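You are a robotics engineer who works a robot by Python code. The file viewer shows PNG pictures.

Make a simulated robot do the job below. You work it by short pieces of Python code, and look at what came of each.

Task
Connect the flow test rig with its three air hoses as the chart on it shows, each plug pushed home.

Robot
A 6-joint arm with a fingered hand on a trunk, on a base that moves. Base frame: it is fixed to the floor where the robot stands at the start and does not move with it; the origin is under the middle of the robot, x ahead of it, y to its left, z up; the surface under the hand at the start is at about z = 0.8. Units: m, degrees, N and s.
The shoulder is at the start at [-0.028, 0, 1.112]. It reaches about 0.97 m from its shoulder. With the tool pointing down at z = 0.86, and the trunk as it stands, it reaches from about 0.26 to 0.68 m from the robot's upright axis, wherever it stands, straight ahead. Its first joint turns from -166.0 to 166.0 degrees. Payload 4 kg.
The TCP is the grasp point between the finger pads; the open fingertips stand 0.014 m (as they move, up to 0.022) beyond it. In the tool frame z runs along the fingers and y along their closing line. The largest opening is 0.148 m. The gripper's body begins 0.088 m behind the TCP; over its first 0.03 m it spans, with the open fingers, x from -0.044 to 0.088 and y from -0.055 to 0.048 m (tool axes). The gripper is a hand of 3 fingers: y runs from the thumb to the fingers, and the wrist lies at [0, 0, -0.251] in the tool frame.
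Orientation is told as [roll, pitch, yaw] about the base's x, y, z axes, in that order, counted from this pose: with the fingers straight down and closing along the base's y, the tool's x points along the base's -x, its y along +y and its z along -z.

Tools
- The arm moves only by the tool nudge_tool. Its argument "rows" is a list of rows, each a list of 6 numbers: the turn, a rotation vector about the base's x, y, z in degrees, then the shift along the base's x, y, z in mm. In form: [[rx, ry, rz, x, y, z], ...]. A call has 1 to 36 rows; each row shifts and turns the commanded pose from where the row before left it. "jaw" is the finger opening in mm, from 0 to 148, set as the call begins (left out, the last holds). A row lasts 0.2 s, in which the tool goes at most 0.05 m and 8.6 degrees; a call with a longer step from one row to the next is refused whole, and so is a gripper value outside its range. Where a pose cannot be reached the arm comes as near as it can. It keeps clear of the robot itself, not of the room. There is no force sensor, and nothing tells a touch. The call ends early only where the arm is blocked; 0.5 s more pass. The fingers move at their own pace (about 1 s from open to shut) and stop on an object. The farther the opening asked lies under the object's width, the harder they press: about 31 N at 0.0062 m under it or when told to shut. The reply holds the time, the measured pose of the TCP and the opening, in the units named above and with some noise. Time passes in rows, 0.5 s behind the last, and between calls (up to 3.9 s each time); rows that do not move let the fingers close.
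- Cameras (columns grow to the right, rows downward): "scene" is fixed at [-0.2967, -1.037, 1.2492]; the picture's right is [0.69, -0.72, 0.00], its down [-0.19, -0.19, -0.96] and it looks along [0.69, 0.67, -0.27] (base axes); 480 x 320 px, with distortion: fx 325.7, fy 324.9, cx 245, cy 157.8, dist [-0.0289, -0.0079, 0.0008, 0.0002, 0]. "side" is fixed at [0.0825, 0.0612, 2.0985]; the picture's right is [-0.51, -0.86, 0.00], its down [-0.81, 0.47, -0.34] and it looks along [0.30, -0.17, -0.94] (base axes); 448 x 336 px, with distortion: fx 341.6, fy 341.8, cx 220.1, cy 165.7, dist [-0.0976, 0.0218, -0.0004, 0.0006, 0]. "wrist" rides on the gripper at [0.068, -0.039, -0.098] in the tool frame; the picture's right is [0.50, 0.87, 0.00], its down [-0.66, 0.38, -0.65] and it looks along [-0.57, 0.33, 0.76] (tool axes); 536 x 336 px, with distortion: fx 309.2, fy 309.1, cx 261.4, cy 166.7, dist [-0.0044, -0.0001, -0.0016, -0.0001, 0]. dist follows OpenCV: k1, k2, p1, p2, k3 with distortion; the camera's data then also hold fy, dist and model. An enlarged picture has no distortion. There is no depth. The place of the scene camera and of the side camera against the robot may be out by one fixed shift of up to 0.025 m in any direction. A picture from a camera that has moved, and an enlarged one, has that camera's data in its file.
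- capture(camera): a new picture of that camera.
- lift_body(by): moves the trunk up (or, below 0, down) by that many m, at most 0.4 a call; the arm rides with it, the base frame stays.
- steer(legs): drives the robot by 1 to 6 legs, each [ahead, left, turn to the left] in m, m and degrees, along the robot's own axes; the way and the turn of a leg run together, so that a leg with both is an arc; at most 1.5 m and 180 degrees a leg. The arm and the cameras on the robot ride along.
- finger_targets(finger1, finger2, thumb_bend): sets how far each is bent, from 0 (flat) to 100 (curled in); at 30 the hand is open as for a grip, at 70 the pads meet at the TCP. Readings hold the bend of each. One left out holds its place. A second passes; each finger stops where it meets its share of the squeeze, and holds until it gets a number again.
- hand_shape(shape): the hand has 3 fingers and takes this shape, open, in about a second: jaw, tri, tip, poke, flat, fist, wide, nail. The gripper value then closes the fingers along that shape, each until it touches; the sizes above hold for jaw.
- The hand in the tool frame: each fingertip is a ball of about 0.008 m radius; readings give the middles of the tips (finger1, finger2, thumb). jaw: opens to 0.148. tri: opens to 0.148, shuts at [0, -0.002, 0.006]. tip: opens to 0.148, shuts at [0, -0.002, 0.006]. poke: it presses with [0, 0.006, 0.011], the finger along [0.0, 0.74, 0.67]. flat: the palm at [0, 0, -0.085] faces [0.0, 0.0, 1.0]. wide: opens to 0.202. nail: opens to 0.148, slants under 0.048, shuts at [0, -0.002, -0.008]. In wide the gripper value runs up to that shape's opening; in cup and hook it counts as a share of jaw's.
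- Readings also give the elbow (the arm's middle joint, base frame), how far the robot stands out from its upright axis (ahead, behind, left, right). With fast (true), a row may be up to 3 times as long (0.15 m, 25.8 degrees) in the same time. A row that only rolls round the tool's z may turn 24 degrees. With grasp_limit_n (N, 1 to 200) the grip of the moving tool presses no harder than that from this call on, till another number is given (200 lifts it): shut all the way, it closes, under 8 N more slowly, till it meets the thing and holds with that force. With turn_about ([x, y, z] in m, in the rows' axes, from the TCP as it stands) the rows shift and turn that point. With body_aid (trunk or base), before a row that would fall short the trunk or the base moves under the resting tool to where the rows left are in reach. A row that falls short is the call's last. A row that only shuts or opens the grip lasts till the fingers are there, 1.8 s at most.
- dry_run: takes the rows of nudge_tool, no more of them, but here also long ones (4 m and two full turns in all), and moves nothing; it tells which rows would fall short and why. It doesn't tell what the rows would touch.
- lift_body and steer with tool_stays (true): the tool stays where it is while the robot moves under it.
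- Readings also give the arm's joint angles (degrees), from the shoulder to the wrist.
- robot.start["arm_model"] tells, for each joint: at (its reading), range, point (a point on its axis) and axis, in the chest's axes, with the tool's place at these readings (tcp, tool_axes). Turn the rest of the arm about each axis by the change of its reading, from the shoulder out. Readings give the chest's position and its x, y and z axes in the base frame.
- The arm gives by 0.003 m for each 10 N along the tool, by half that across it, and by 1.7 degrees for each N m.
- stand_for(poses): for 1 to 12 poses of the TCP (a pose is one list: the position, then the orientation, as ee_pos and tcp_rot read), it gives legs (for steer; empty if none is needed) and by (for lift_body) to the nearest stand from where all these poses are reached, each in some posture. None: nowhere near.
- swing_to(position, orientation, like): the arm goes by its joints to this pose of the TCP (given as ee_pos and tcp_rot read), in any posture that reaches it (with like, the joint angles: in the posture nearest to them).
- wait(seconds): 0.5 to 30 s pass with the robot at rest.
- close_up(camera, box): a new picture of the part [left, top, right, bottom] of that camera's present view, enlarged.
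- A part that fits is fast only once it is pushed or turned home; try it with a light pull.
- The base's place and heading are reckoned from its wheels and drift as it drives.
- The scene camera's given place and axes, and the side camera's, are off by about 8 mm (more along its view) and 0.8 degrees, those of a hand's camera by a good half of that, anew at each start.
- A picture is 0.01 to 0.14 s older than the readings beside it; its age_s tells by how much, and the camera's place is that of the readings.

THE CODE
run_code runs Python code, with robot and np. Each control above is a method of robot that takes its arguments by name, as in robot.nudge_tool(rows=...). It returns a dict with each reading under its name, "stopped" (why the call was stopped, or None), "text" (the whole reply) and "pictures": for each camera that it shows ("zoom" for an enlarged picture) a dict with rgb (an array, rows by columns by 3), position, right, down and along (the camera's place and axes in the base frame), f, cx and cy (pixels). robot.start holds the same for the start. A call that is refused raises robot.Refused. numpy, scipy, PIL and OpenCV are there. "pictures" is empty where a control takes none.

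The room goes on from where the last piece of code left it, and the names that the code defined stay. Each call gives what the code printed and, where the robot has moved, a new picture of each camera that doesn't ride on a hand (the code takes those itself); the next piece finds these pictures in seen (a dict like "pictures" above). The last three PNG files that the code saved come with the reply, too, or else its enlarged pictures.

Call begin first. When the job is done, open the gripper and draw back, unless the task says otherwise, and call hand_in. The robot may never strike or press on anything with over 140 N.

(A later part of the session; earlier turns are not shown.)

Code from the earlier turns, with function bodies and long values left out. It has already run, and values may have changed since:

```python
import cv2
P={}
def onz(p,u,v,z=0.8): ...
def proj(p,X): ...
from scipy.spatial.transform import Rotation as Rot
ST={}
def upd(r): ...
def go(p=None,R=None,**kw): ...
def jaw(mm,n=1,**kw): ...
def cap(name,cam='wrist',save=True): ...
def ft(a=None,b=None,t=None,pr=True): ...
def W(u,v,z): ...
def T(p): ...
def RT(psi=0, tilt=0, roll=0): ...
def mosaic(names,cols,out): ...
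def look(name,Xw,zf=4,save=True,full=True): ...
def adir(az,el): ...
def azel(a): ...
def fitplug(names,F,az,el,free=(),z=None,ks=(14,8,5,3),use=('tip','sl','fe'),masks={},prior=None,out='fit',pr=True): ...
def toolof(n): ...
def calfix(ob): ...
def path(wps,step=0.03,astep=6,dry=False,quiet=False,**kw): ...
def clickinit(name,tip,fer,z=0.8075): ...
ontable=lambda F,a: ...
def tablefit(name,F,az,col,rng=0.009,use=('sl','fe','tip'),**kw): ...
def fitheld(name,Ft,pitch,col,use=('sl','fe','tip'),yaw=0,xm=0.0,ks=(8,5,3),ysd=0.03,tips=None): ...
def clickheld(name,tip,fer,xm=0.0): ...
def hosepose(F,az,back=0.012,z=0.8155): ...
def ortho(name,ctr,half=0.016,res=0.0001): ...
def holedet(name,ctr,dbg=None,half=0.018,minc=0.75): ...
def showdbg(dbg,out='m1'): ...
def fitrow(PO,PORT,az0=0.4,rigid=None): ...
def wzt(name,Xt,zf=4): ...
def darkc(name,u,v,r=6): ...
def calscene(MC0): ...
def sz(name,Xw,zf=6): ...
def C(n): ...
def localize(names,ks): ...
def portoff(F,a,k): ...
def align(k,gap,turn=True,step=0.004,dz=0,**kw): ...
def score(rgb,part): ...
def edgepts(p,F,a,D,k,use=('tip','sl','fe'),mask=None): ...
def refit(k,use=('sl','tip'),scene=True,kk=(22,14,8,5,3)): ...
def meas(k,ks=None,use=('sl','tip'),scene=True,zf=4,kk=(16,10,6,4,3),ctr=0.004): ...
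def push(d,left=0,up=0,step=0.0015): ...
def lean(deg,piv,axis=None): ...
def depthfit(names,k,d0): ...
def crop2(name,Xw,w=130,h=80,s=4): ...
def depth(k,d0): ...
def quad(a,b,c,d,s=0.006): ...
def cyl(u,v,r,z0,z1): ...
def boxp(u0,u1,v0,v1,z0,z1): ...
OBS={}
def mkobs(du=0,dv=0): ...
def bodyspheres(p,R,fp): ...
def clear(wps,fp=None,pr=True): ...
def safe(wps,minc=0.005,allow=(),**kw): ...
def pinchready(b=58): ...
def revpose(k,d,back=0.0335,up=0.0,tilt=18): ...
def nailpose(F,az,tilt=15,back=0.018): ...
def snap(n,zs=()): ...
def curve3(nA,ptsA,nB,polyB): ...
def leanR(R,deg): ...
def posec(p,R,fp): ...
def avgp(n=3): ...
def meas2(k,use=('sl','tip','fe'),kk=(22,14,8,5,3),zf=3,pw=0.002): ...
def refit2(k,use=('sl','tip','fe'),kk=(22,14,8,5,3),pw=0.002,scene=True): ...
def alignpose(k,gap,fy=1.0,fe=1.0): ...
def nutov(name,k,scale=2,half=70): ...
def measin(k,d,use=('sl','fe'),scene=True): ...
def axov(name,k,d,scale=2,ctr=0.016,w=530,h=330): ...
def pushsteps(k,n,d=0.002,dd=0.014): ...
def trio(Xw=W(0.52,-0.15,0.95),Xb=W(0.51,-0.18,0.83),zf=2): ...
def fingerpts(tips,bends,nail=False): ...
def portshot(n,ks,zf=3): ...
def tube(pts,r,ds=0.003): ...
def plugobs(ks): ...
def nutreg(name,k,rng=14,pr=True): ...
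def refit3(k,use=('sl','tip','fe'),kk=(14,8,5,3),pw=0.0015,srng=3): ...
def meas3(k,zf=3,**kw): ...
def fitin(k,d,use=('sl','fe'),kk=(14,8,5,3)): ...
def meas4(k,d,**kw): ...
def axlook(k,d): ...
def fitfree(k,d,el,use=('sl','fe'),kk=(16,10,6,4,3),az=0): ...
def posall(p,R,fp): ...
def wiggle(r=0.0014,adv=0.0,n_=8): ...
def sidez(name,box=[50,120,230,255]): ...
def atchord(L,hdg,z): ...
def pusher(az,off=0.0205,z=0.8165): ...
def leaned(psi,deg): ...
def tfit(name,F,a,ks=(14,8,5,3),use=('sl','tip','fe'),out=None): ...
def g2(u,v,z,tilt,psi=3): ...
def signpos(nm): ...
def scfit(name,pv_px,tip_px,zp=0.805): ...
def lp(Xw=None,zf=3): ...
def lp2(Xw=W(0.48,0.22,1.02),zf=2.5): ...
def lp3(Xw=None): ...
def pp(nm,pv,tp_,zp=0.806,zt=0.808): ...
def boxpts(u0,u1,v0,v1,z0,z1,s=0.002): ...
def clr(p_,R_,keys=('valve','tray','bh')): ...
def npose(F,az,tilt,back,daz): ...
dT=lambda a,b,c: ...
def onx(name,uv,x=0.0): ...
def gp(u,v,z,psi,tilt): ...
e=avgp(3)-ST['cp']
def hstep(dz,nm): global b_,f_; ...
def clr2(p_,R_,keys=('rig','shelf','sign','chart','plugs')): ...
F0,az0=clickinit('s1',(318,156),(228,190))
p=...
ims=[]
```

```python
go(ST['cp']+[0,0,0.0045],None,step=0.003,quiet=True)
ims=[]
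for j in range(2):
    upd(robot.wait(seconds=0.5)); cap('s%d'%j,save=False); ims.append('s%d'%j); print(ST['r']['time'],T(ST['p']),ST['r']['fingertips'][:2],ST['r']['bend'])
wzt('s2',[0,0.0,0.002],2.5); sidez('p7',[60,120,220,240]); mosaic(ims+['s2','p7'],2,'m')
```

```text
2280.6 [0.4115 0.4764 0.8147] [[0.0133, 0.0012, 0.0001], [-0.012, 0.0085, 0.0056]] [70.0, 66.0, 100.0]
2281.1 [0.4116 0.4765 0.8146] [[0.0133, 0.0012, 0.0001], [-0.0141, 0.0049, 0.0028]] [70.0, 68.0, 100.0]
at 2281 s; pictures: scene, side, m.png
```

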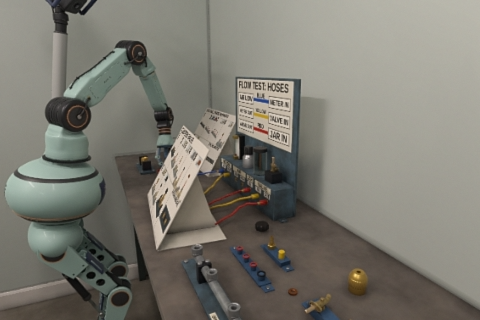

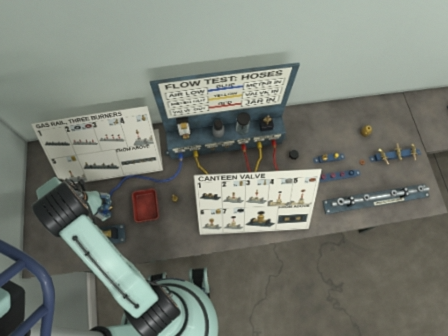

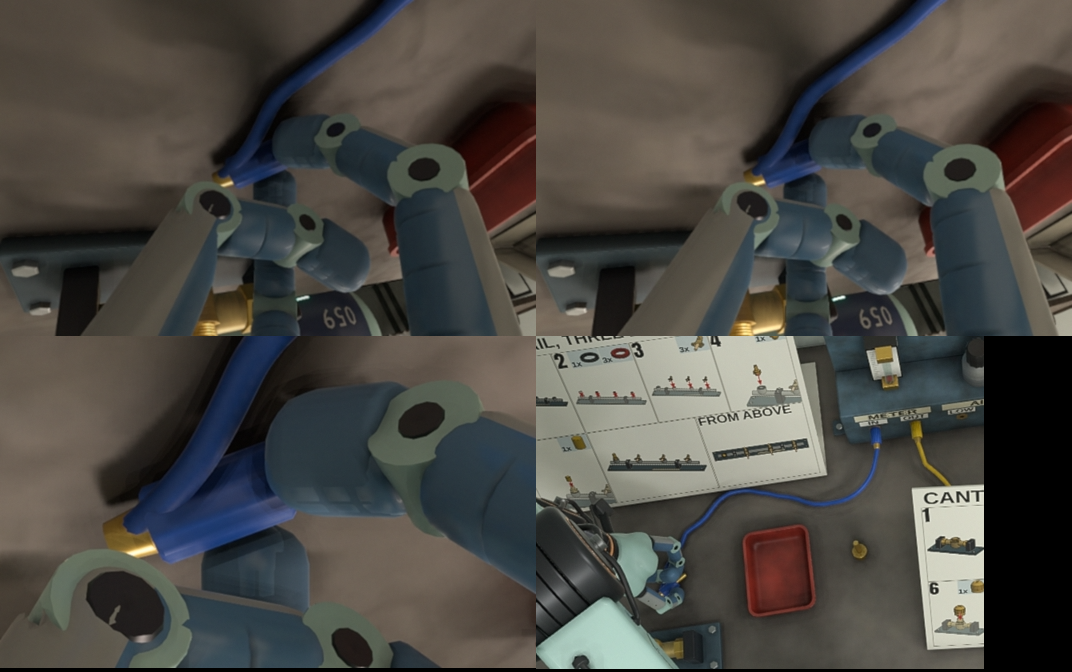

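```python
ft(63,63)
ims=[]
for j in range(2):
    upd(robot.wait(seconds=0.5)); cap('s%d'%j,save=False); ims.append('s%d'%j); print(ST['r']['time'],T(ST['p']),ST['r']['fingertips'][:2],ST['r']['bend'])
sidez('p7',[60,120,220,240]); mosaic(ims+['p7'],2,'m')
```

```text
(63, 63, None) 0.0367 [63.0, 63.0, 100.0] [[0.0177, 0.0103, 0.0057], [-0.0186, 0.0103, 0.0074], [0.0005, 0.0284, -0.0391]] None
2282.9 [0.4115 0.4764 0.8146] [[0.0177, 0.0103, 0.0057], [-0.0186, 0.0103, 0.0074]] [63.0, 63.0, 100.0]
2283.4 [0.4115 0.4764 0.8146] [[0.0177, 0.0103, 0.0057], [-0.0186, 0.0103, 0.0074]] [63.0, 63.0, 100.0]
at 2283 s; pictures: scene, side, m.png
```

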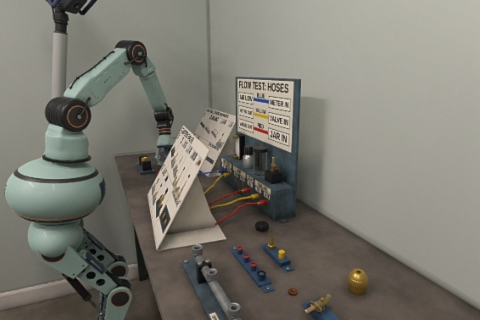

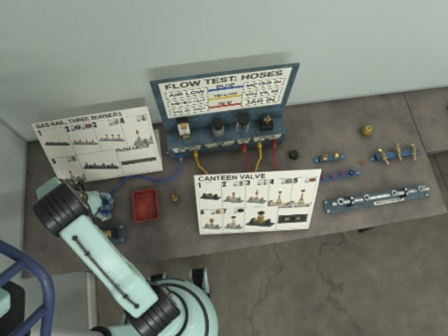

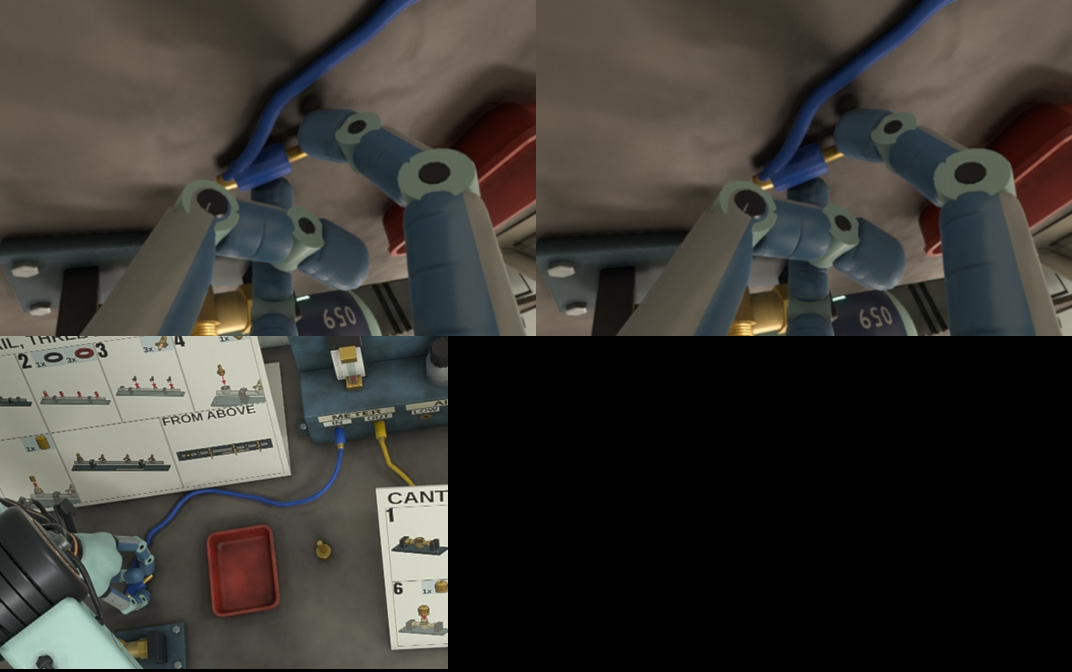

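```python
wzt('s2',[0,0.002,0.004],3); mosaic(['s2'],1,'m')
F0,az0=clickinit('s1',(848-536,152),(756-536,185)); print(T(F0),az0)
try:
    Fb,ab=tablefit('s2',F0,az0,'b')
except Exception as ex: print(ex)
mosaic(['s2','o_s2'],2,'m')
tp,tR=toolof('s2'); pv=Fb-ab*0.032; lf=np.cross([0,0,1.],ab)
for t in ST['r']['fingertips'][:2]:
    q=tp+tR@np.array(t); print('finger along %.1f left %.1f z %.4f'%((q-pv)@ab*1000,(q-pv)@lf*1000,q[2]))
print(T(pv))
```

```text
[0.4039 0.4681 0.8075] -56.335329854459026
F [0.4077 0.4677 0.8073] az,el [-53.83  -0.97] med 0.17 {}
finger along 46.0 left 10.3 z 0.8126
finger along 20.2 left -15.2 z 0.8108
[0.3888 0.4935 0.8079]
at 2283 s; pictures: m.png
```

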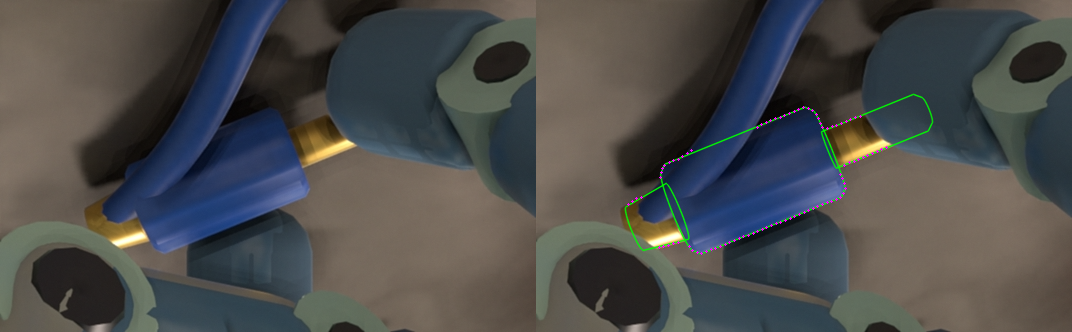

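```python
z_=ST['cp'][2]+0.0003
def tp_(u,v,psi,tilt=18,z=None): return W(u,v,z_ if z is None else z)-e*[1,1,0],RT(psi,tilt)
wps=[tp_(0.408,0.455,-104),tp_(0.402,0.432,-111),tp_(0.386,0.420,-117)]
clear(wps); path(wps,dry=True)
```

```text
clearance mm {'valve': (-8, 'finger'), 'tray': (16, 'finger')}
every row is in reach
at 2283 s; pictures: scene, side
```

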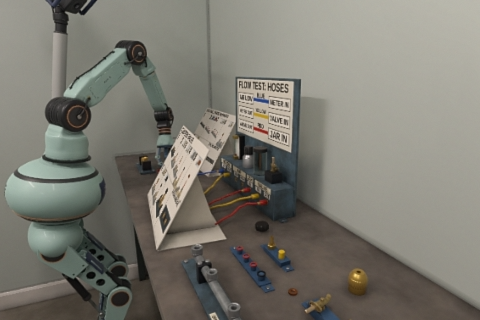

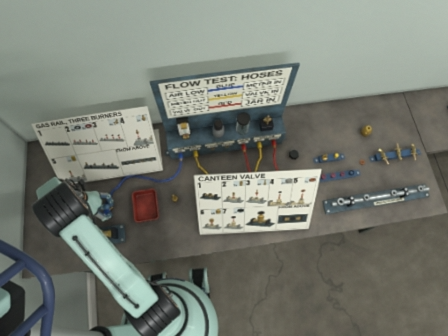

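```python
Gm=np.array([0,0.0103,0.0065]); print(T(ST['p']+ST['R']@Gm), T(ST['cp']+ST['cR']@Gm))
def fk(u,v,psi,tilt,z=0.8113): R=RT(psi,tilt); return W(u,v,z)-R@Gm-e,R
wps=[fk(0.407,0.445,-103,13),fk(0.402,0.422,-108,8),fk(0.386,0.407,-112,4)]
clear(wps); path(wps,dry=True)
for w in wps: print(clr2(w[0]+e,w[1],('valve','tray')))
```

```text
[0.4094 0.4648 0.8116] [0.4081 0.469  0.8098]
clearance mm {'valve': (5, 'finger'), 'tray': (12, 'finger')}
every row is in reach
{'valve': (15.2, 8, 'finger')}
{'valve': (10.2, 8, 'finger')}
{'valve': (-3.1, 8, 'finger'), 'tray': (3.9, 1, 'finger')}
at 2283 s; pictures: scene, side
```

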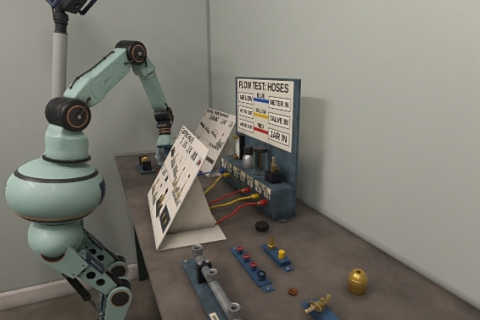

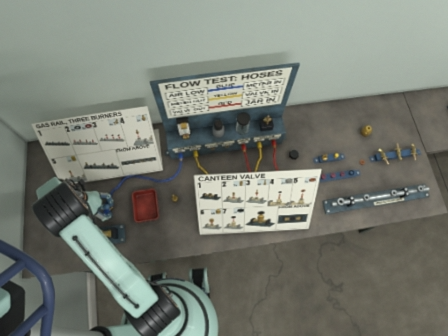

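```python
def plugnow(nm='s2',Xt=[0,0.002,0.004]):
    global Fb,ab
    upd(robot.wait(seconds=0.5)); wzt(nm,Xt,2.6); tp,tR=toolof(nm)
    F0=tp+tR@REL[0]; F0[2]=0.8074; a0=tR@REL[1]
    Fb,ab=tablefit(nm,F0,azel(a0)[0],'b'); pv=Fb-ab*0.032; lf=np.cross([0,0,1.],ab)
    for t in ST['r']['fingertips'][:2]:
        q=tp+tR@np.array(t); print('  finger along %.1f left %.1f z %.4f'%((q-pv)@ab*1000,(q-pv)@lf*1000,q[2]))
    print('  pivot',T(pv)); REL[:]=[tR.T@(Fb-tp),tR.T@ab]
tp,tR=toolof('s2'); REL=[tR.T@(Fb-tp),tR.T@ab]
path(wps[:1],step=0.003,astep=1.5); plugnow('s0')
path(wps[1:2],step=0.003,astep=1.5); plugnow('s1')
sidez('p7',[60,120,220,240]); mosaic(['o_s0','o_s1','s1_f','p7'],2,'m')
```

```text
t 2285.2 T [0.4111 0.4568 0.8172] J [-31.0, 36.4, 0.0, 111.1, -23.2, 36.9, 153.9]
F [0.4066 0.4526 0.8077] az,el [-46.07   0.86] med 0.33 {}
  finger along 52.7 left 5.7 z 0.8142
  finger along 22.5 left -14.5 z 0.8126
  pivot [0.3844 0.4757 0.8072]
t 2287.9 T [0.4075 0.4338 0.8169] J [-26.4, 33.4, 0.0, 116.9, -20.1, 29.4, 152.9]
F [0.3971 0.4388 0.8074] az,el [-36.5    0.22] med 1.06 {}
  finger along 61.9 left -3.7 z 0.8128
  finger along 27.5 left -15.2 z 0.8109
  pivot [0.3713 0.4578 0.8073]
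at 2288 s; pictures: scene, side, m.png
```

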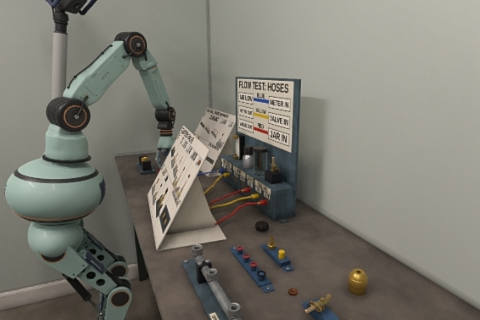

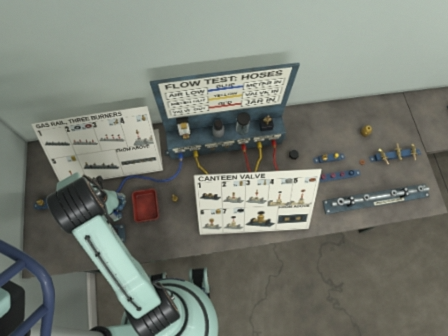

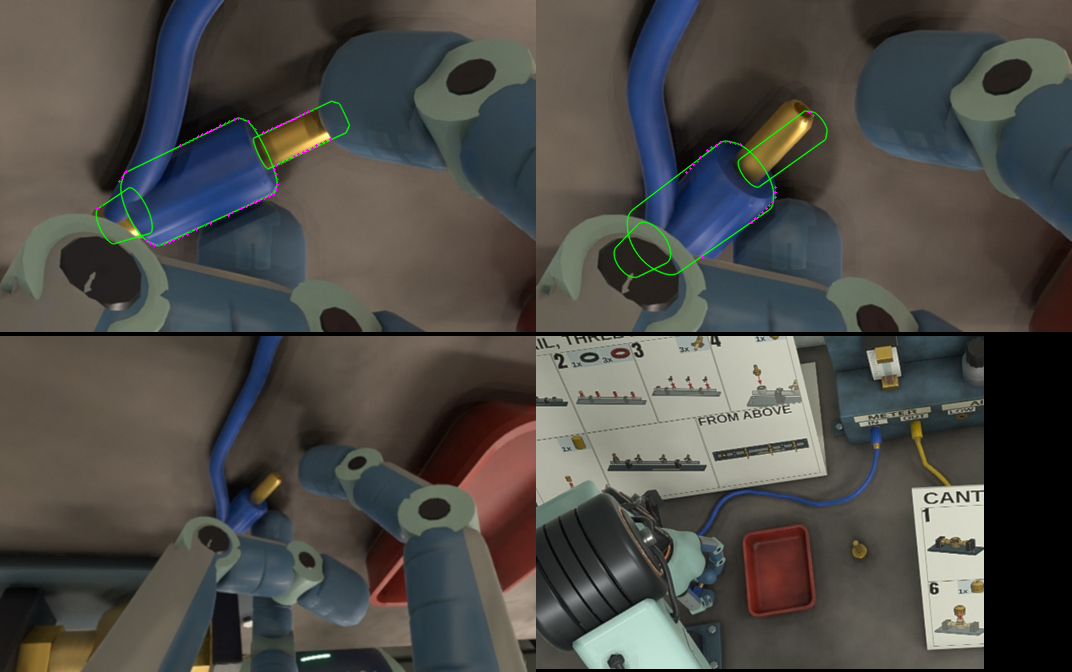

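```python
safe([fk(0.390,0.408,-108,5),fk(0.386,0.402,-108,5,0.822),fk(0.386,0.402,-108,5,0.835),fk(0.385,0.415,-100,5,0.89)],minc=0.003,step=0.004,astep=2)
upd(robot.wait(seconds=1.0)); cap('p1',save=False); look('p2',W(0.36,0.40,0.807),2.5,save=False); sidez('p4',[95,185,170,241]); mosaic(['p1','p2','p4'],2,'m')
```

```text
clearance mm {'valve': (7, 'finger'), 'tray': (13, 'finger')}
every row is in reach
t 2294.2 T [0.387  0.4286 0.8961] J [-26.4, 19.9, 0.0, 123.2, -14.4, 33.2, 139.0]
at 2295 s; pictures: scene, side, m.png
```

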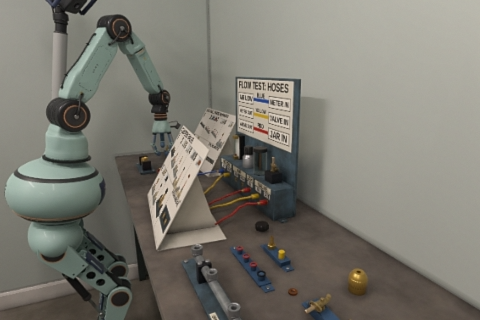

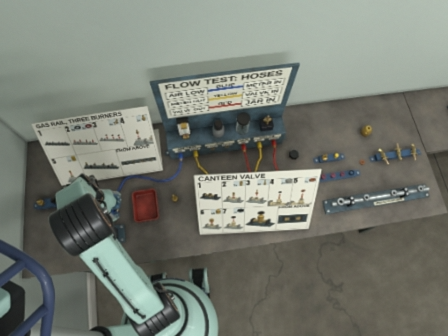

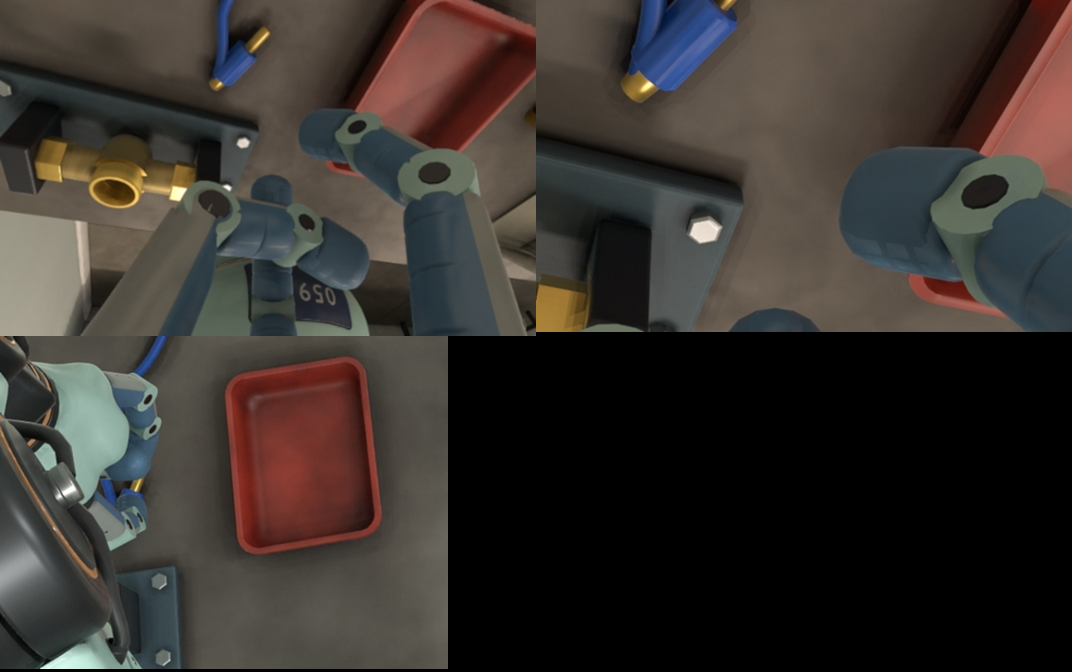

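```python
safe([(W(0.395,0.445,0.865),RT(-45,5))],step=0.015); upd(robot.wait(seconds=0.5))
cap('p3',save=False); look('p4',W(0.39,0.445,0.807),2.6,save=False); mosaic(['p3','p4'],2,'m')
F0,az0=clickinit('p1',(265,32),(214,87)); print(T(F0),az0)
Fb,ab,_=fitplug(['p4'],F0,az0,0,prior=lambda F,a:ontable(F,a)+[a[2]/0.1],ks=(14,10,6,3),out=None); mosaic(['p3','o_p4'],2,'m'); print(T(Fb-ab*0.032))
```

```text
every row is in reach
t 2297.7 T [0.3968 0.4444 0.8663] J [-28.0, 23.4, 0.0, 124.3, -21.0, 24.6, 92.0]
[0.3966 0.439  0.8075] -24.466238290272713
F [0.3977 0.4371 0.8073] az,el [-26.01  -1.09] med 0.34 {}
[0.3689 0.4511 0.8079]
at 2298 s; pictures: scene, side, m.png
```

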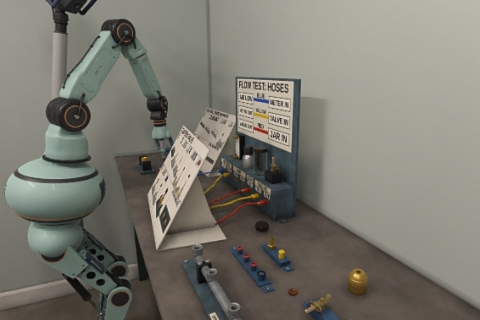

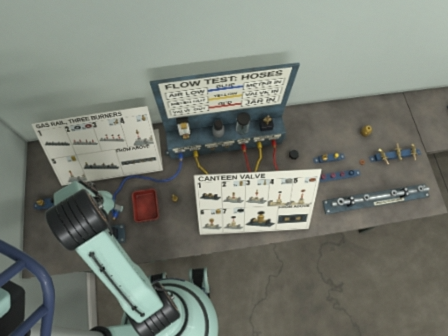

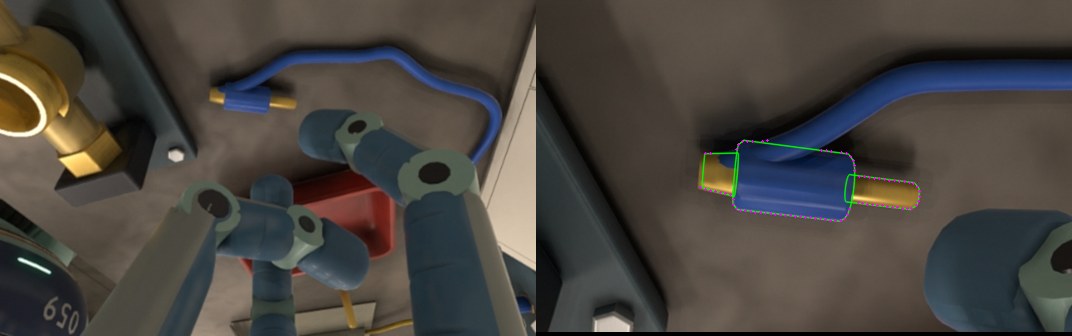

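```python
pv=Fb-ab*0.032; lf=np.cross([0,0,1.],ab); az=azel(ab)[0]
print([(round((q-pv)@ab*1000,1),round((q-pv)@lf*1000,1)) for q in [onz(C('p4'),a-536,b,0.805) for a,b in [(790,145),(850,108),(910,78),(1000,74)]]])
def arc(h,along=0.045,left=-0.004,z=0.8108,tilt=3,psi=None):
    a=adir(h,0); q=pv+a*along+np.cross([0,0,1.],a)*left; q[2]=z; R=RT(h if psi is None else psi,tilt); return q-R@Gm-e,R
w=arc(az,z=0.83); safe([w],step=0.012); e=avgp(2)-ST['cp']; print(T(e))
for h in (az,az-15,az-30,az-45):
    w=arc(h); sv=(ST['cp'],ST['cR']); ST['cp'],ST['cR']=w[0]+e+[0,0,0.001],w[1]; print(h,end=' '); clear([(w[0]+e,w[1])]); ST['cp'],ST['cR']=sv; print()
go(*arc(az),step=0.004); p=avgp(2); print(T(p+ST['R']@Gm))
tp,tR=ST['p'],ST['R']; REL=[tR.T@(Fb-tp),tR.T@ab]
plugnow('s0',[0,-0.005,0.006]); mosaic(['s0_f','o_s0'],2,'m')
```

```text
[(np.float64(18.0), np.float64(7.2)), (np.float64(29.2), np.float64(17.6)), (np.float64(40.1), np.float64(25.9)), (np.float64(58.4), np.float64(29.7))]
clearance mm {'tray': (24, 'finger')}
every row is in reach
t 2299.4 T [0.3992 0.4338 0.8371] J [-24.9, 27.3, 0.0, 124.7, -17.2, 19.3, 67.1]
[ 0.0025 -0.0022  0.0026]
-26.007538268167316 clearance mm {'tray': (14, 'finger')}

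-41.007538268167316 clearance mm {'tray': (9, 'finger')}

-56.007538268167316 clearance mm {'valve': (24, 'finger'), 'tray': (8, 'finger')}

-71.00753826816731 clearance mm {'valve': (12, 'finger'), 'tray': (12, 'finger')}

t 2301.8 T [0.3982 0.4332 0.8174] J [-24.5, 30.0, 0.0, 124.7, -19.8, 16.7, 69.3]
[0.4076 0.4284 0.8117]
F [0.3936 0.4275 0.8073] az,el [-23.69  -0.18] med 0.2 {}
  finger along 45.6 left 21.8 z 0.8121
  finger along 44.1 left -14.4 z 0.8102
  pivot [0.3643 0.4404 0.8074]
at 2303 s; pictures: scene, side, m.png
```

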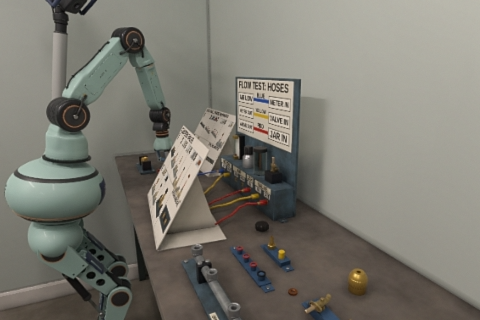

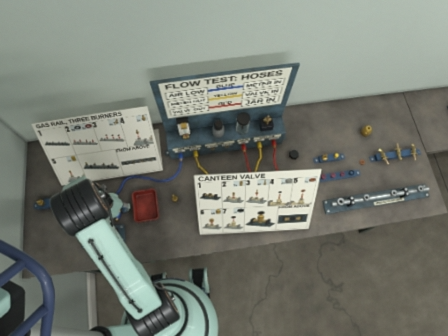

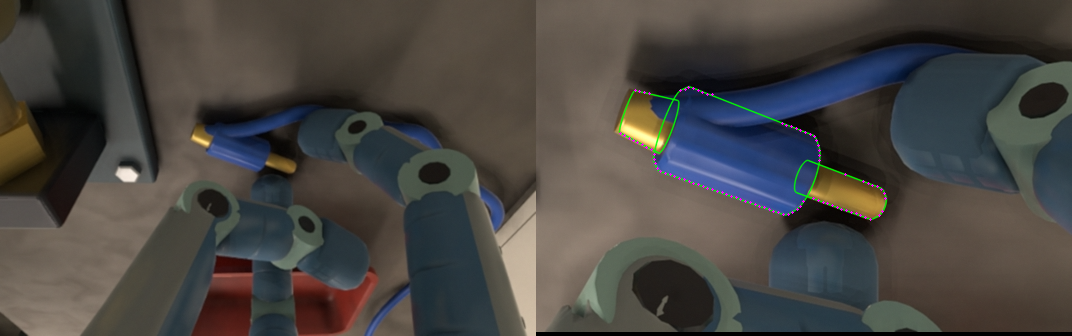

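```python
pv=Fb-ab*0.032; lf=np.cross([0,0,1.],ab); az=azel(ab)[0]
go(ST['cp']+ab*0.002-[0,0,0.0008],None,step=0.002)
ft(66,66); ft(68.5,68.5); upd(robot.wait(seconds=0.5)); print(ST['r']['fingertips'],T(ST['p']))
tp,tR=ST['p'],ST['R']; REL=[tR.T@(Fb+lf*0.003-tp),tR.T@ab]
plugnow('s0',[0,-0.005,0.006]); mosaic(['s0_f','o_s0'],2,'m')
```

```text
t 2304.1 T [0.4    0.4312 0.8167] J [-24.3, 30.2, 0.0, 124.5, -19.7, 16.5, 69.1]
(66, 66, None) 0.0352 [66.0, 66.0, 100.0] [[0.0132, 0.0072, 0.0065], [-0.0131, 0.0088, 0.0062], [0.0, 0.0278, -0.0376]] None
(68.5, 68.5, None) 0.0354 [68.0, 68.0, 100.0] [[0.0099, 0.0058, 0.0059], [-0.0107, 0.0061, 0.0067], [0.0003, 0.0292, -0.0378]] None
[[0.0099, 0.0058, 0.0059], [-0.0107, 0.0061, 0.0067], [-0.0002, 0.0272, -0.0399]] [0.4001 0.431  0.8163]
F [0.3929 0.4305 0.8073] az,el [-15.73  -0.32] med 0.18 {}
  finger along 45.8 left 10.6 z 0.8108
  finger along 42.4 left -9.7 z 0.8100
  pivot [0.3621 0.4392 0.8075]
at 2307 s; pictures: scene, side, m.png
```

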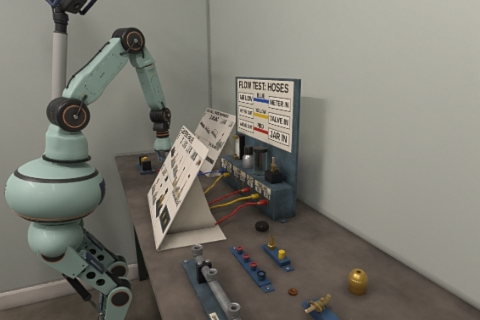

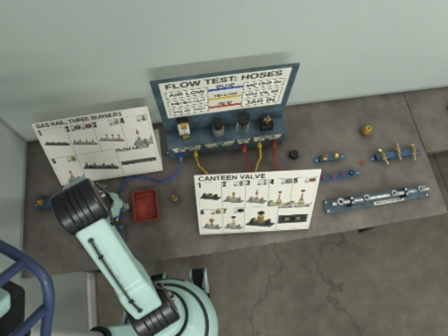

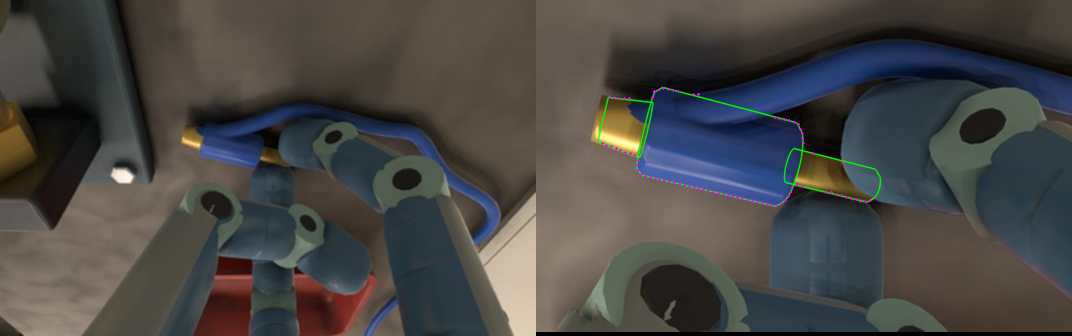

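```python
Gp=np.array([-0.0004,0.006,0.0063]); g0=ST['cp']+ST['cR']@Gp; ee=ST['p']+ST['R']@Gp-g0; print(T(g0+ee),T(ee))
def pinpose(pu,pv_,h,rel=10,along=0.0435,dz=0.0): 
    q=W(pu,pv_,0)+adir(h,0)*along-ee; q[2]=g0[2]+dz; R=RT(h-rel,3); return q-R@Gp,R
def pn(nm):
    plugnow(nm,[0,-0.005,0.006])
safe([pinpose(0.364,0.442,-24),pinpose(0.367,0.446,-34)],step=0.002,astep=2); pn('s0')
safe([pinpose(0.370,0.450,-52)],step=0.002,astep=2); pn('s1')
mosaic(['s0_f','o_s0','s1_f','o_s1'],2,'m')
```

```text
[0.4056 0.4278 0.8103] [ 0.0027 -0.0029  0.0029]
clearance mm {'tray': (16, 'finger')}
every row is in reach
t 2308.9 T [0.398  0.4272 0.8153] J [-24.0, 30.2, 0.0, 124.5, -20.2, 17.4, 87.1]
F [0.3908 0.4263 0.8073] az,el [-24.06  -0.42] med 0.41 {}
  finger along 47.1 left 11.0 z 0.8120
  finger along 41.1 left -9.5 z 0.8110
  pivot [0.3616 0.4393 0.8075]
clearance mm {'valve': (23, 'finger'), 'tray': (16, 'finger')}
every row is in reach
t 2311.7 T [0.3909 0.4235 0.816 ] J [-24.0, 30.1, 0.0, 125.0, -20.7, 18.1, 106.0]
F [0.3853 0.4258 0.8073] az,el [-30.93  -2.21] med 0.35 {}
  finger along 50.9 left 8.7 z 0.8103
  finger along 39.8 left -10.5 z 0.8100
  pivot [0.3578 0.4422 0.8086]
at 2312 s; pictures: scene, side, m.png
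```

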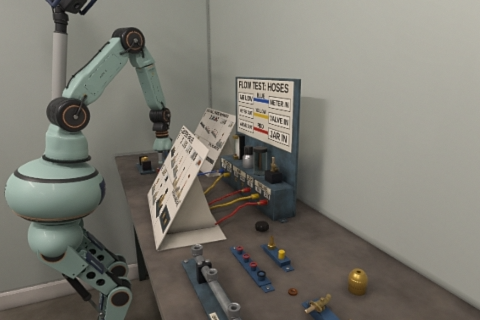

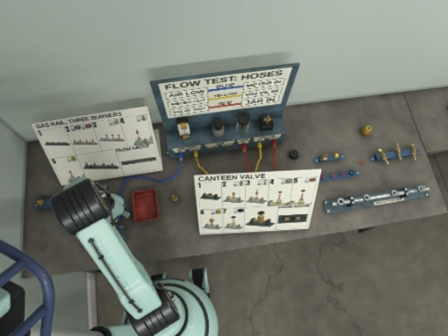

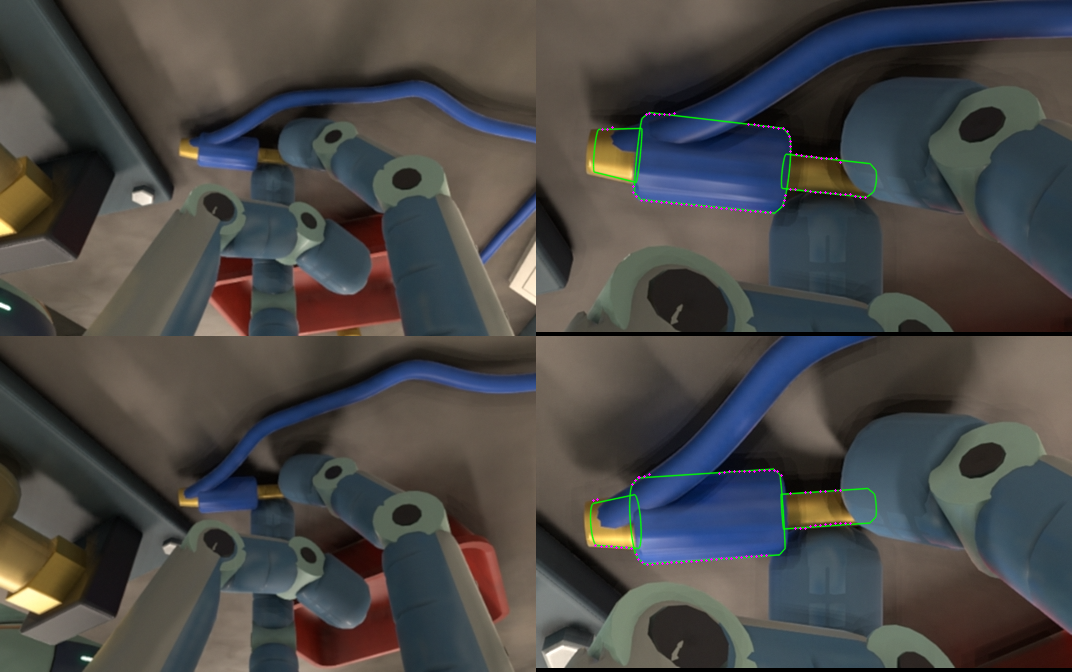

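```python
def tipgo(q,psi,tilt=3):
    q=np.array(q,float)-ee; q[2]=g0[2]; R=RT(psi,tilt); return q-R@Gp,R
def gnow(): return ST['cp']+ST['cR']@Gp+ee
q=gnow(); safe([tipgo(q,-35),tipgo(q+adir(-28,0)*0.009,-33)],step=0.002,astep=3)
tp,tR=ST['p'],ST['R']; REL=[tR.T@(Fb+adir(-28,0)*0.009-tp),tR.T@ab]; pn('s0')
def swing(dh,dr=0.0,nm='s1'):
    global REL
    pv=Fb-ab*0.032; q=gnow(); h=azel(ab)[0]; ws=[]
    for s in np.linspace(0,1,4)[1:]:
        r=Rot.from_euler('z',dh*s,degrees=True).apply(q-pv); r[2]=0; ws.append(tipgo(pv+r*(1+dr*s/np.linalg.norm(r)),h+dh*s-3))
    safe(ws,minc=0.002,step=0.002,astep=2); a=adir(h+dh,0); tp,tR=ST['p'],ST['R']; REL=[tR.T@(pv+a*(0.032+dr)-tp),tR.T@a]; pn(nm)
swing(-15)
mosaic(['s0_f','o_s0','s1_f','o_s1'],2,'m')
```

```text
clearance mm {'valve': (23, 'finger'), 'tray': (6, 'finger')}
every row is in reach
t 2315.4 T [0.3994 0.4145 0.8147] J [-22.4, 29.8, 0.0, 125.7, -20.6, 15.9, 75.1]
F [0.3859 0.4156 0.8078] az,el [-15.78   1.23] med 0.37 {}
  finger along 54.3 left 10.6 z 0.8109
  finger along 46.7 left -9.0 z 0.8115
  pivot [0.3551 0.4243 0.8071]
clearance mm {'tray': (-3, 'finger')}
Traceback (most recent call last):
  File "code429", line 12, in <module>
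    swing(-15)
    ~~~~~^^^^^
  File "code429", line 11, in swing
    safe(ws,minc=0.002,step=0.002,astep=2); a=adir(h+dh,0); tp,tR=ST['p'],ST['R']; REL=[tR.T@(pv+a*(0.032+dr)-tp),tR.T@a]; pn(nm)
    ~~~~^^^^^^^^^^^^^^^^^^^^^^^^^^^^^^^^^^
  File "code91", line 58, in safe
    if bad: raise RuntimeError('too near: %s'%bad)
            ^^^^^^^^^^^^^^^^^^^^^^^^^^^^^^^^^^^^^^
RuntimeError: too near: {'tray': (np.float64(-0.0027421481682421613), 'finger')}
at 2316 s; pictures: scene, side, 3823_zoom.png
```

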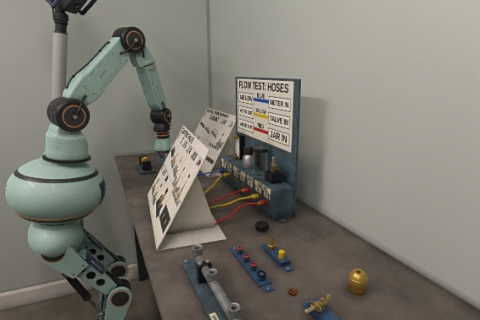

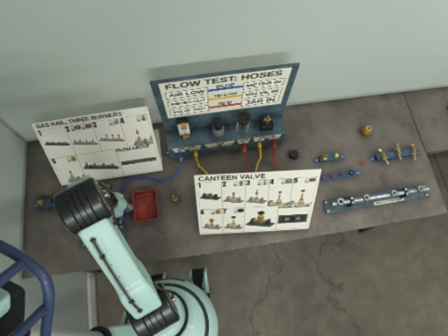

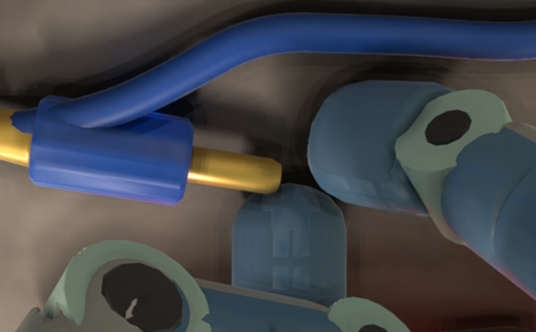

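```python
c0=ST['cp'].copy(); path([(c0+[0,0,0.02],None)],step=0.004)
safe([(W(0.41,0.42,0.88),RT(-90,0))],step=0.015)
ft(50,50,pr=False); ft(None,None,50,pr=False); upd(robot.hand_shape(shape='tip')); jaw(20,5); print(ST['r']['shape'],ST['r']['fingertips'])
cap('p1',save=False); sidez('p4',[95,175,183,241]); mosaic(['p1','p4'],2,'m')
```

```text
t 2317.3 T [0.3988 0.4164 0.8341] J [-22.6, 27.0, 0.0, 126.0, -18.1, 18.3, 72.7]
clearance mm {'tray': (17, 'finger')}
every row is in reach
t 2319.8 T [0.411  0.4177 0.8831] J [-21.1, 21.7, 0.0, 122.2, -6.3, 28.3, 116.5]
tip [[0.0147, 0.0097, 0.0055], [-0.0147, 0.009, 0.0057], [0.0001, -0.0175, 0.006]]
at 2326 s; pictures: scene, side, m.png
```

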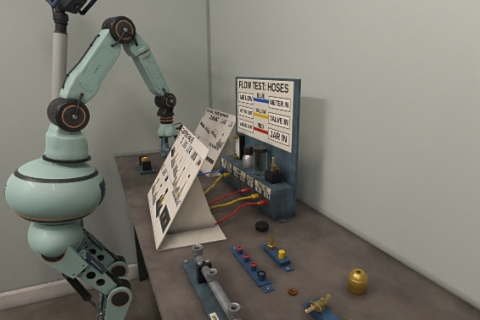

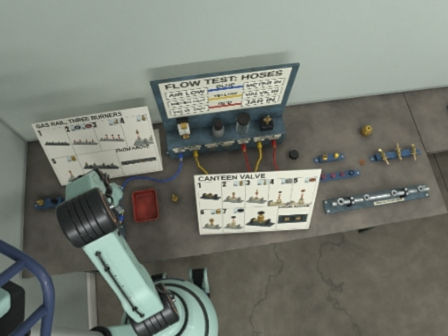

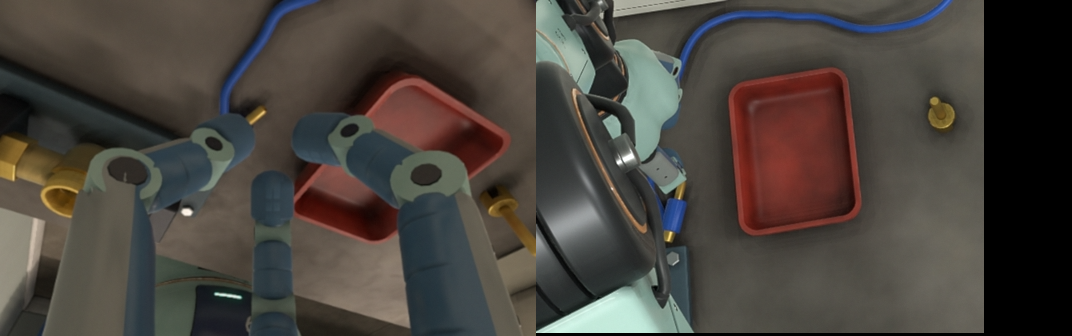

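```python
safe([(W(0.385,0.425,0.885),RT(-80,0))],step=0.015); upd(robot.wait(seconds=0.5))
cap('p1',save=False); look('p2',W(0.40,0.43,0.805),2.2,save=False); mosaic(['p1','p2'],2,'m')
```

```text
every row is in reach
t 2327.3 T [0.3868 0.4219 0.8874] J [-23.1, 19.1, 0.0, 126.4, -7.5, 26.6, 109.8]
at 2328 s; pictures: scene, side, m.png
```

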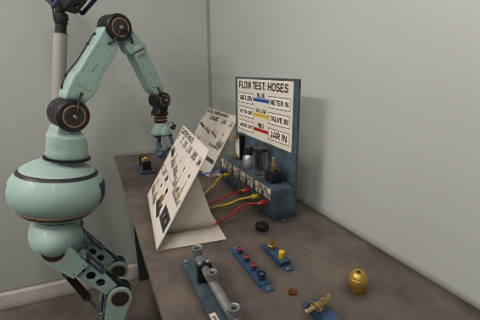

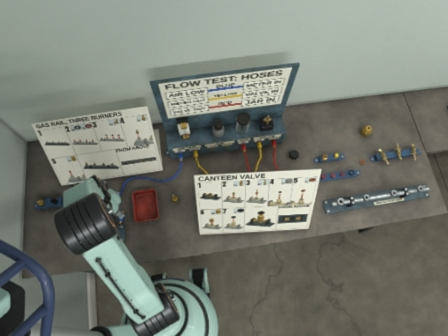

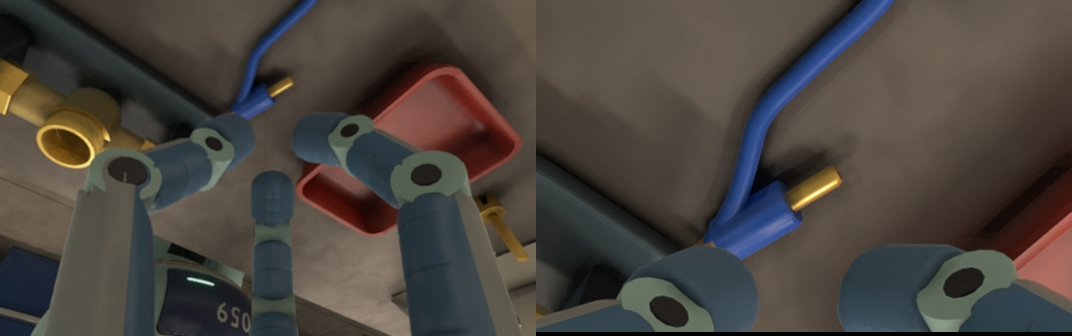

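```python
for z in (0.8035,0.808):
    print(z,[T(onz(C('p2'),a-536,b,z))[:2].round(4).tolist() for a,b in [(728,215),(745,165),(765,108),(800,72),(840,38),(878,3)]])
print('tip',T(onz(C('p2'),838-536,174,0.8074)))
Fb,ab,_=fitplug(['p2'],W(0.384,0.415,0.8074),-17,0,prior=lambda F,a:ontable(F,a)+[a[2]/0.1],ks=(14,10,6,3),out=None); print(T(Fb-ab*0.032))
print([T(onz(C('p1'),a,b,0.8035))[:2].round(4).tolist() for a,b in [(258,50),(290,22),(312,2)]])
```

```text
0.8035 [[0.3631, 0.4282], [0.3789, 0.4341], [0.3952, 0.44], [0.4083, 0.4389], [0.4211, 0.4366], [0.4329, 0.435]]
0.808 [[0.3652, 0.4295], [0.3806, 0.4352], [0.3965, 0.441], [0.4093, 0.4399], [0.4217, 0.4377], [0.4333, 0.4361]]
tip [0.3952 0.4132 0.8074]
F [0.3831 0.4172 0.8074] az,el [-18.57  -4.2 ] med 0.13 {}
[0.3529 0.4274 0.8097]
[[0.3951, 0.44], [0.4185, 0.4361], [0.4333, 0.434]]
at 2328 s; pictures: none, as the robot has not moved
```

```python
R=RT(82,0); hp=W(0.413,0.4385,0.8145); tgt=hp+R[:,1]*0.002
safe([(W(0.40,0.43,0.885),RT(0,0)),(tgt+[0,0,0.06],R),(tgt+[0,0,0.015],R)],step=0.02); e=avgp(2)-ST['cp']; print(T(e))
safe([(tgt-e,R)],step=0.004); p=avgp(2); print(T(p-tgt)*1000)
cap('p1',save=False); wzt('p2',[0.005,0,0.008],2.5); mosaic(['p1','p2'],2,'m')
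```

```text
every row is in reach
t 2334.3 T [0.4143 0.4375 0.8325] J [-23.0, 29.5, 0.0, 120.2, -8.0, 22.8, -51.4]
[ 0.0009 -0.0031  0.0033]
clearance mm {'tray': (19, 'finger')}
every row is in reach
t 2336.7 T [0.4156 0.4417 0.8175] J [-23.4, 31.9, 0.0, 119.4, -9.1, 21.3, -49.9]
[2.3572 1.3949 3.45  ]
at 2338 s; pictures: scene, side, m.png
```

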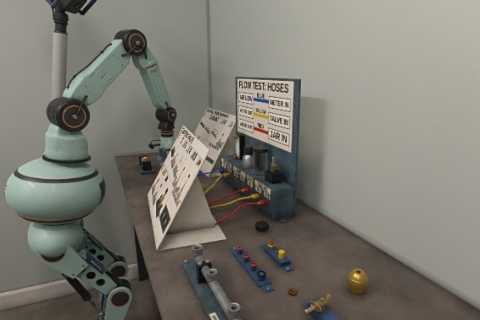

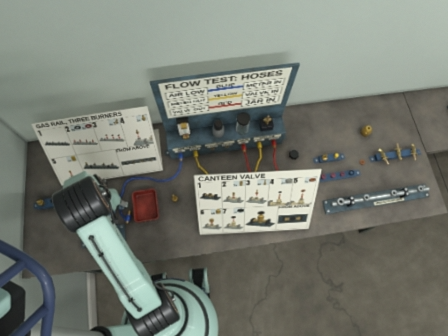

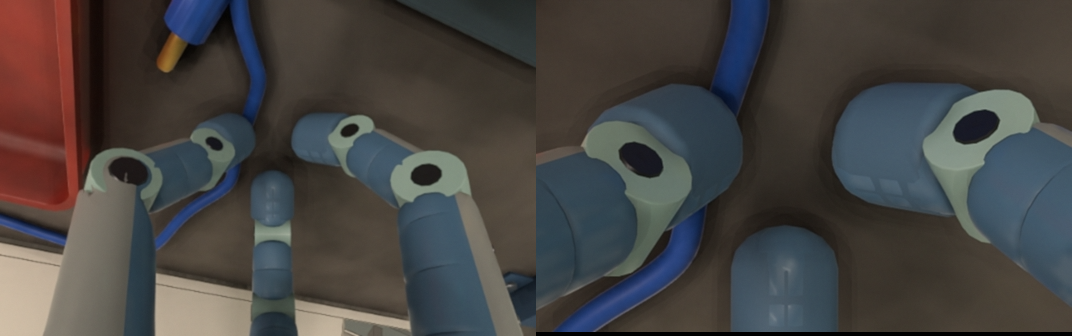

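```python
go(ST['cp']+[0,0,0.016],None,step=0.004); upd(robot.wait(seconds=1.0))
go(ST['cp']+dT(-0.015,-0.022,0.012),None,step=0.006); upd(robot.wait(seconds=1.0)); cap('p1',save=False); upd(robot.wait(seconds=5.0)); cap('p2',save=False); mosaic(['p1','p2'],2,'m')
```

```text
t 2338.8 T [0.415  0.4396 0.8321] J [-23.2, 29.9, 0.0, 119.8, -8.1, 22.8, -51.1]
t 2341.3 T [0.4014 0.417  0.842 ] J [-21.2, 26.4, 0.0, 124.2, -7.7, 21.7, -53.4]
at 2347 s; pictures: scene, side, m.png
```

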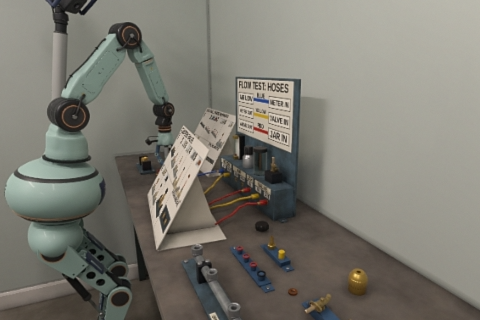

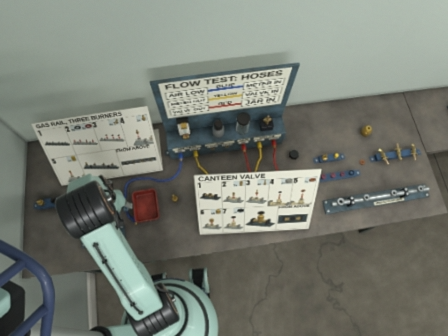

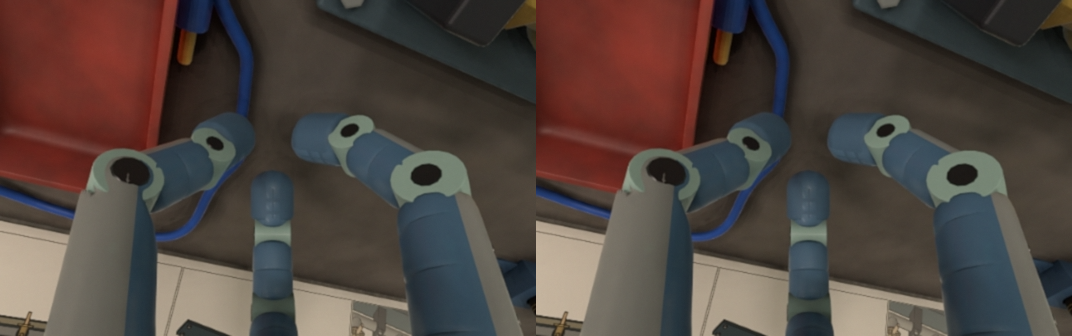

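```python
hs=[onz(C('p2'),a-536,b,0.8035) for a,b in [(760,12),(781,50),(782,80),(779,110),(772,165),(745,200),(730,228)]]
print([T(q)[:2].round(4).tolist() for q in hs]); print('tip',T(onz(C('p2'),720-536,63,0.8074)))
print('rim',[T(onz(C('p2'),a-536,b,0.823))[:2].round(4).tolist() for a,b in [(716,2),(703,80),(693,140)]])
def clrs(p_,R_,keys=('valve','tray','gas')):
    r=ST['r']; fp=fingerpts(r['fingertips'],r['bend'],False); Cw,rr,lab=bodyspheres(p_,R_,fp); o={}
    for k in keys:
        d=OBS[k].query(Cw)[0]-rr; j=np.argmin(d)
        if d[j]<0.02: o[k]=(round(float(d[j])*1000,1),int(j))
    return o
jaw(15,3)
for psi,tilt in ((-85,0),(-85,10),(95,0),(95,-12)):
    for u,v in ((0.395,0.396),(0.415,0.396)):
        R=RT(psi,tilt); print(psi,tilt,u,clrs(W(u,v,0.8085)-R@[0,-0.002,0.006],R))
```

```text
[[0.3627, 0.3789], [0.3742, 0.3923], [0.3875, 0.3975], [0.4034, 0.4016], [0.4399, 0.41], [0.4751, 0.4031], [0.5076, 0.4009]]
tip [0.3883 0.3685 0.8074]
rim [[0.3598, 0.364], [0.3905, 0.365], [0.4227, 0.3661]]
-85 0 0.395 {'tray': (-3.6, 8)}
-85 0 0.415 {'tray': (-4.7, 8)}
-85 10 0.395 {'tray': (-0.5, 8)}
-85 10 0.415 {'tray': (-1.6, 8)}
95 0 0.395 {'valve': (9.1, 3), 'tray': (-11.7, 15)}
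95 0 0.415 {'tray': (-11.5, 15)}
95 -12 0.395 {'valve': (4.0, 3), 'tray': (-8.4, 15)}
95 -12 0.415 {'tray': (-8.7, 15)}
at 2348 s; pictures: scene, side
```

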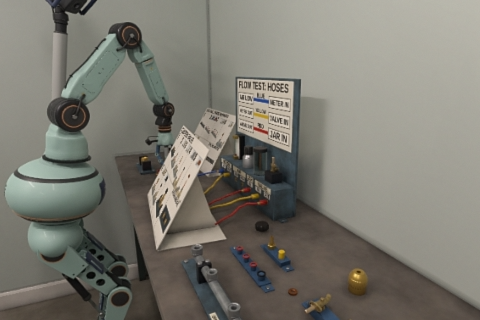

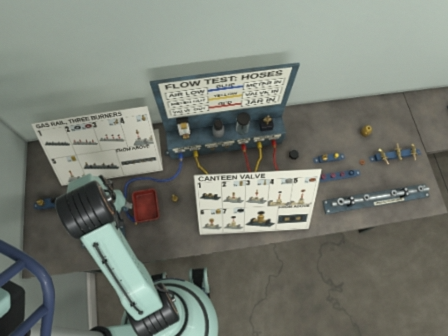

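```python
Gh=np.array([0,-0.002,0.006]); R=RT(-77,3); hp=W(0.410,0.4035,0.8090); tgt=hp-R@Gh; print(clrs(tgt,R))
safe([(W(0.405,0.42,0.875),RT(60,0)),(W(0.405,0.415,0.875),RT(-77,0)),(tgt+[0,0,0.018],R)],step=0.02); e=avgp(2)-ST['cp']; print(T(e))
cap('p1',save=False); wzt('p2',[0.0,0,0.02],2.5)
for nm in ('p1','p2'):
    im=P[nm]['rgb'].copy()
    for q in hs: cv2.circle(im,tuple(np.round(proj(C(nm),q)).astype(int)),2,(0,255,0),-1)
    P['o_'+nm]={'rgb':im}
mosaic(['o_p1','o_p2'],2,'m')
```

```text
{'tray': (0.2, 8)}
clearance mm {'valve': (24, 'finger'), 'tray': (10, 'finger')}
every row is in reach
t 2354.8 T [0.4125 0.4    0.8359] J [-20.2, 27.9, 0.0, 122.8, -15.5, 22.6, 111.9]
[ 0.0022 -0.0021  0.0029]
at 2356 s; pictures: scene, side, m.png
```

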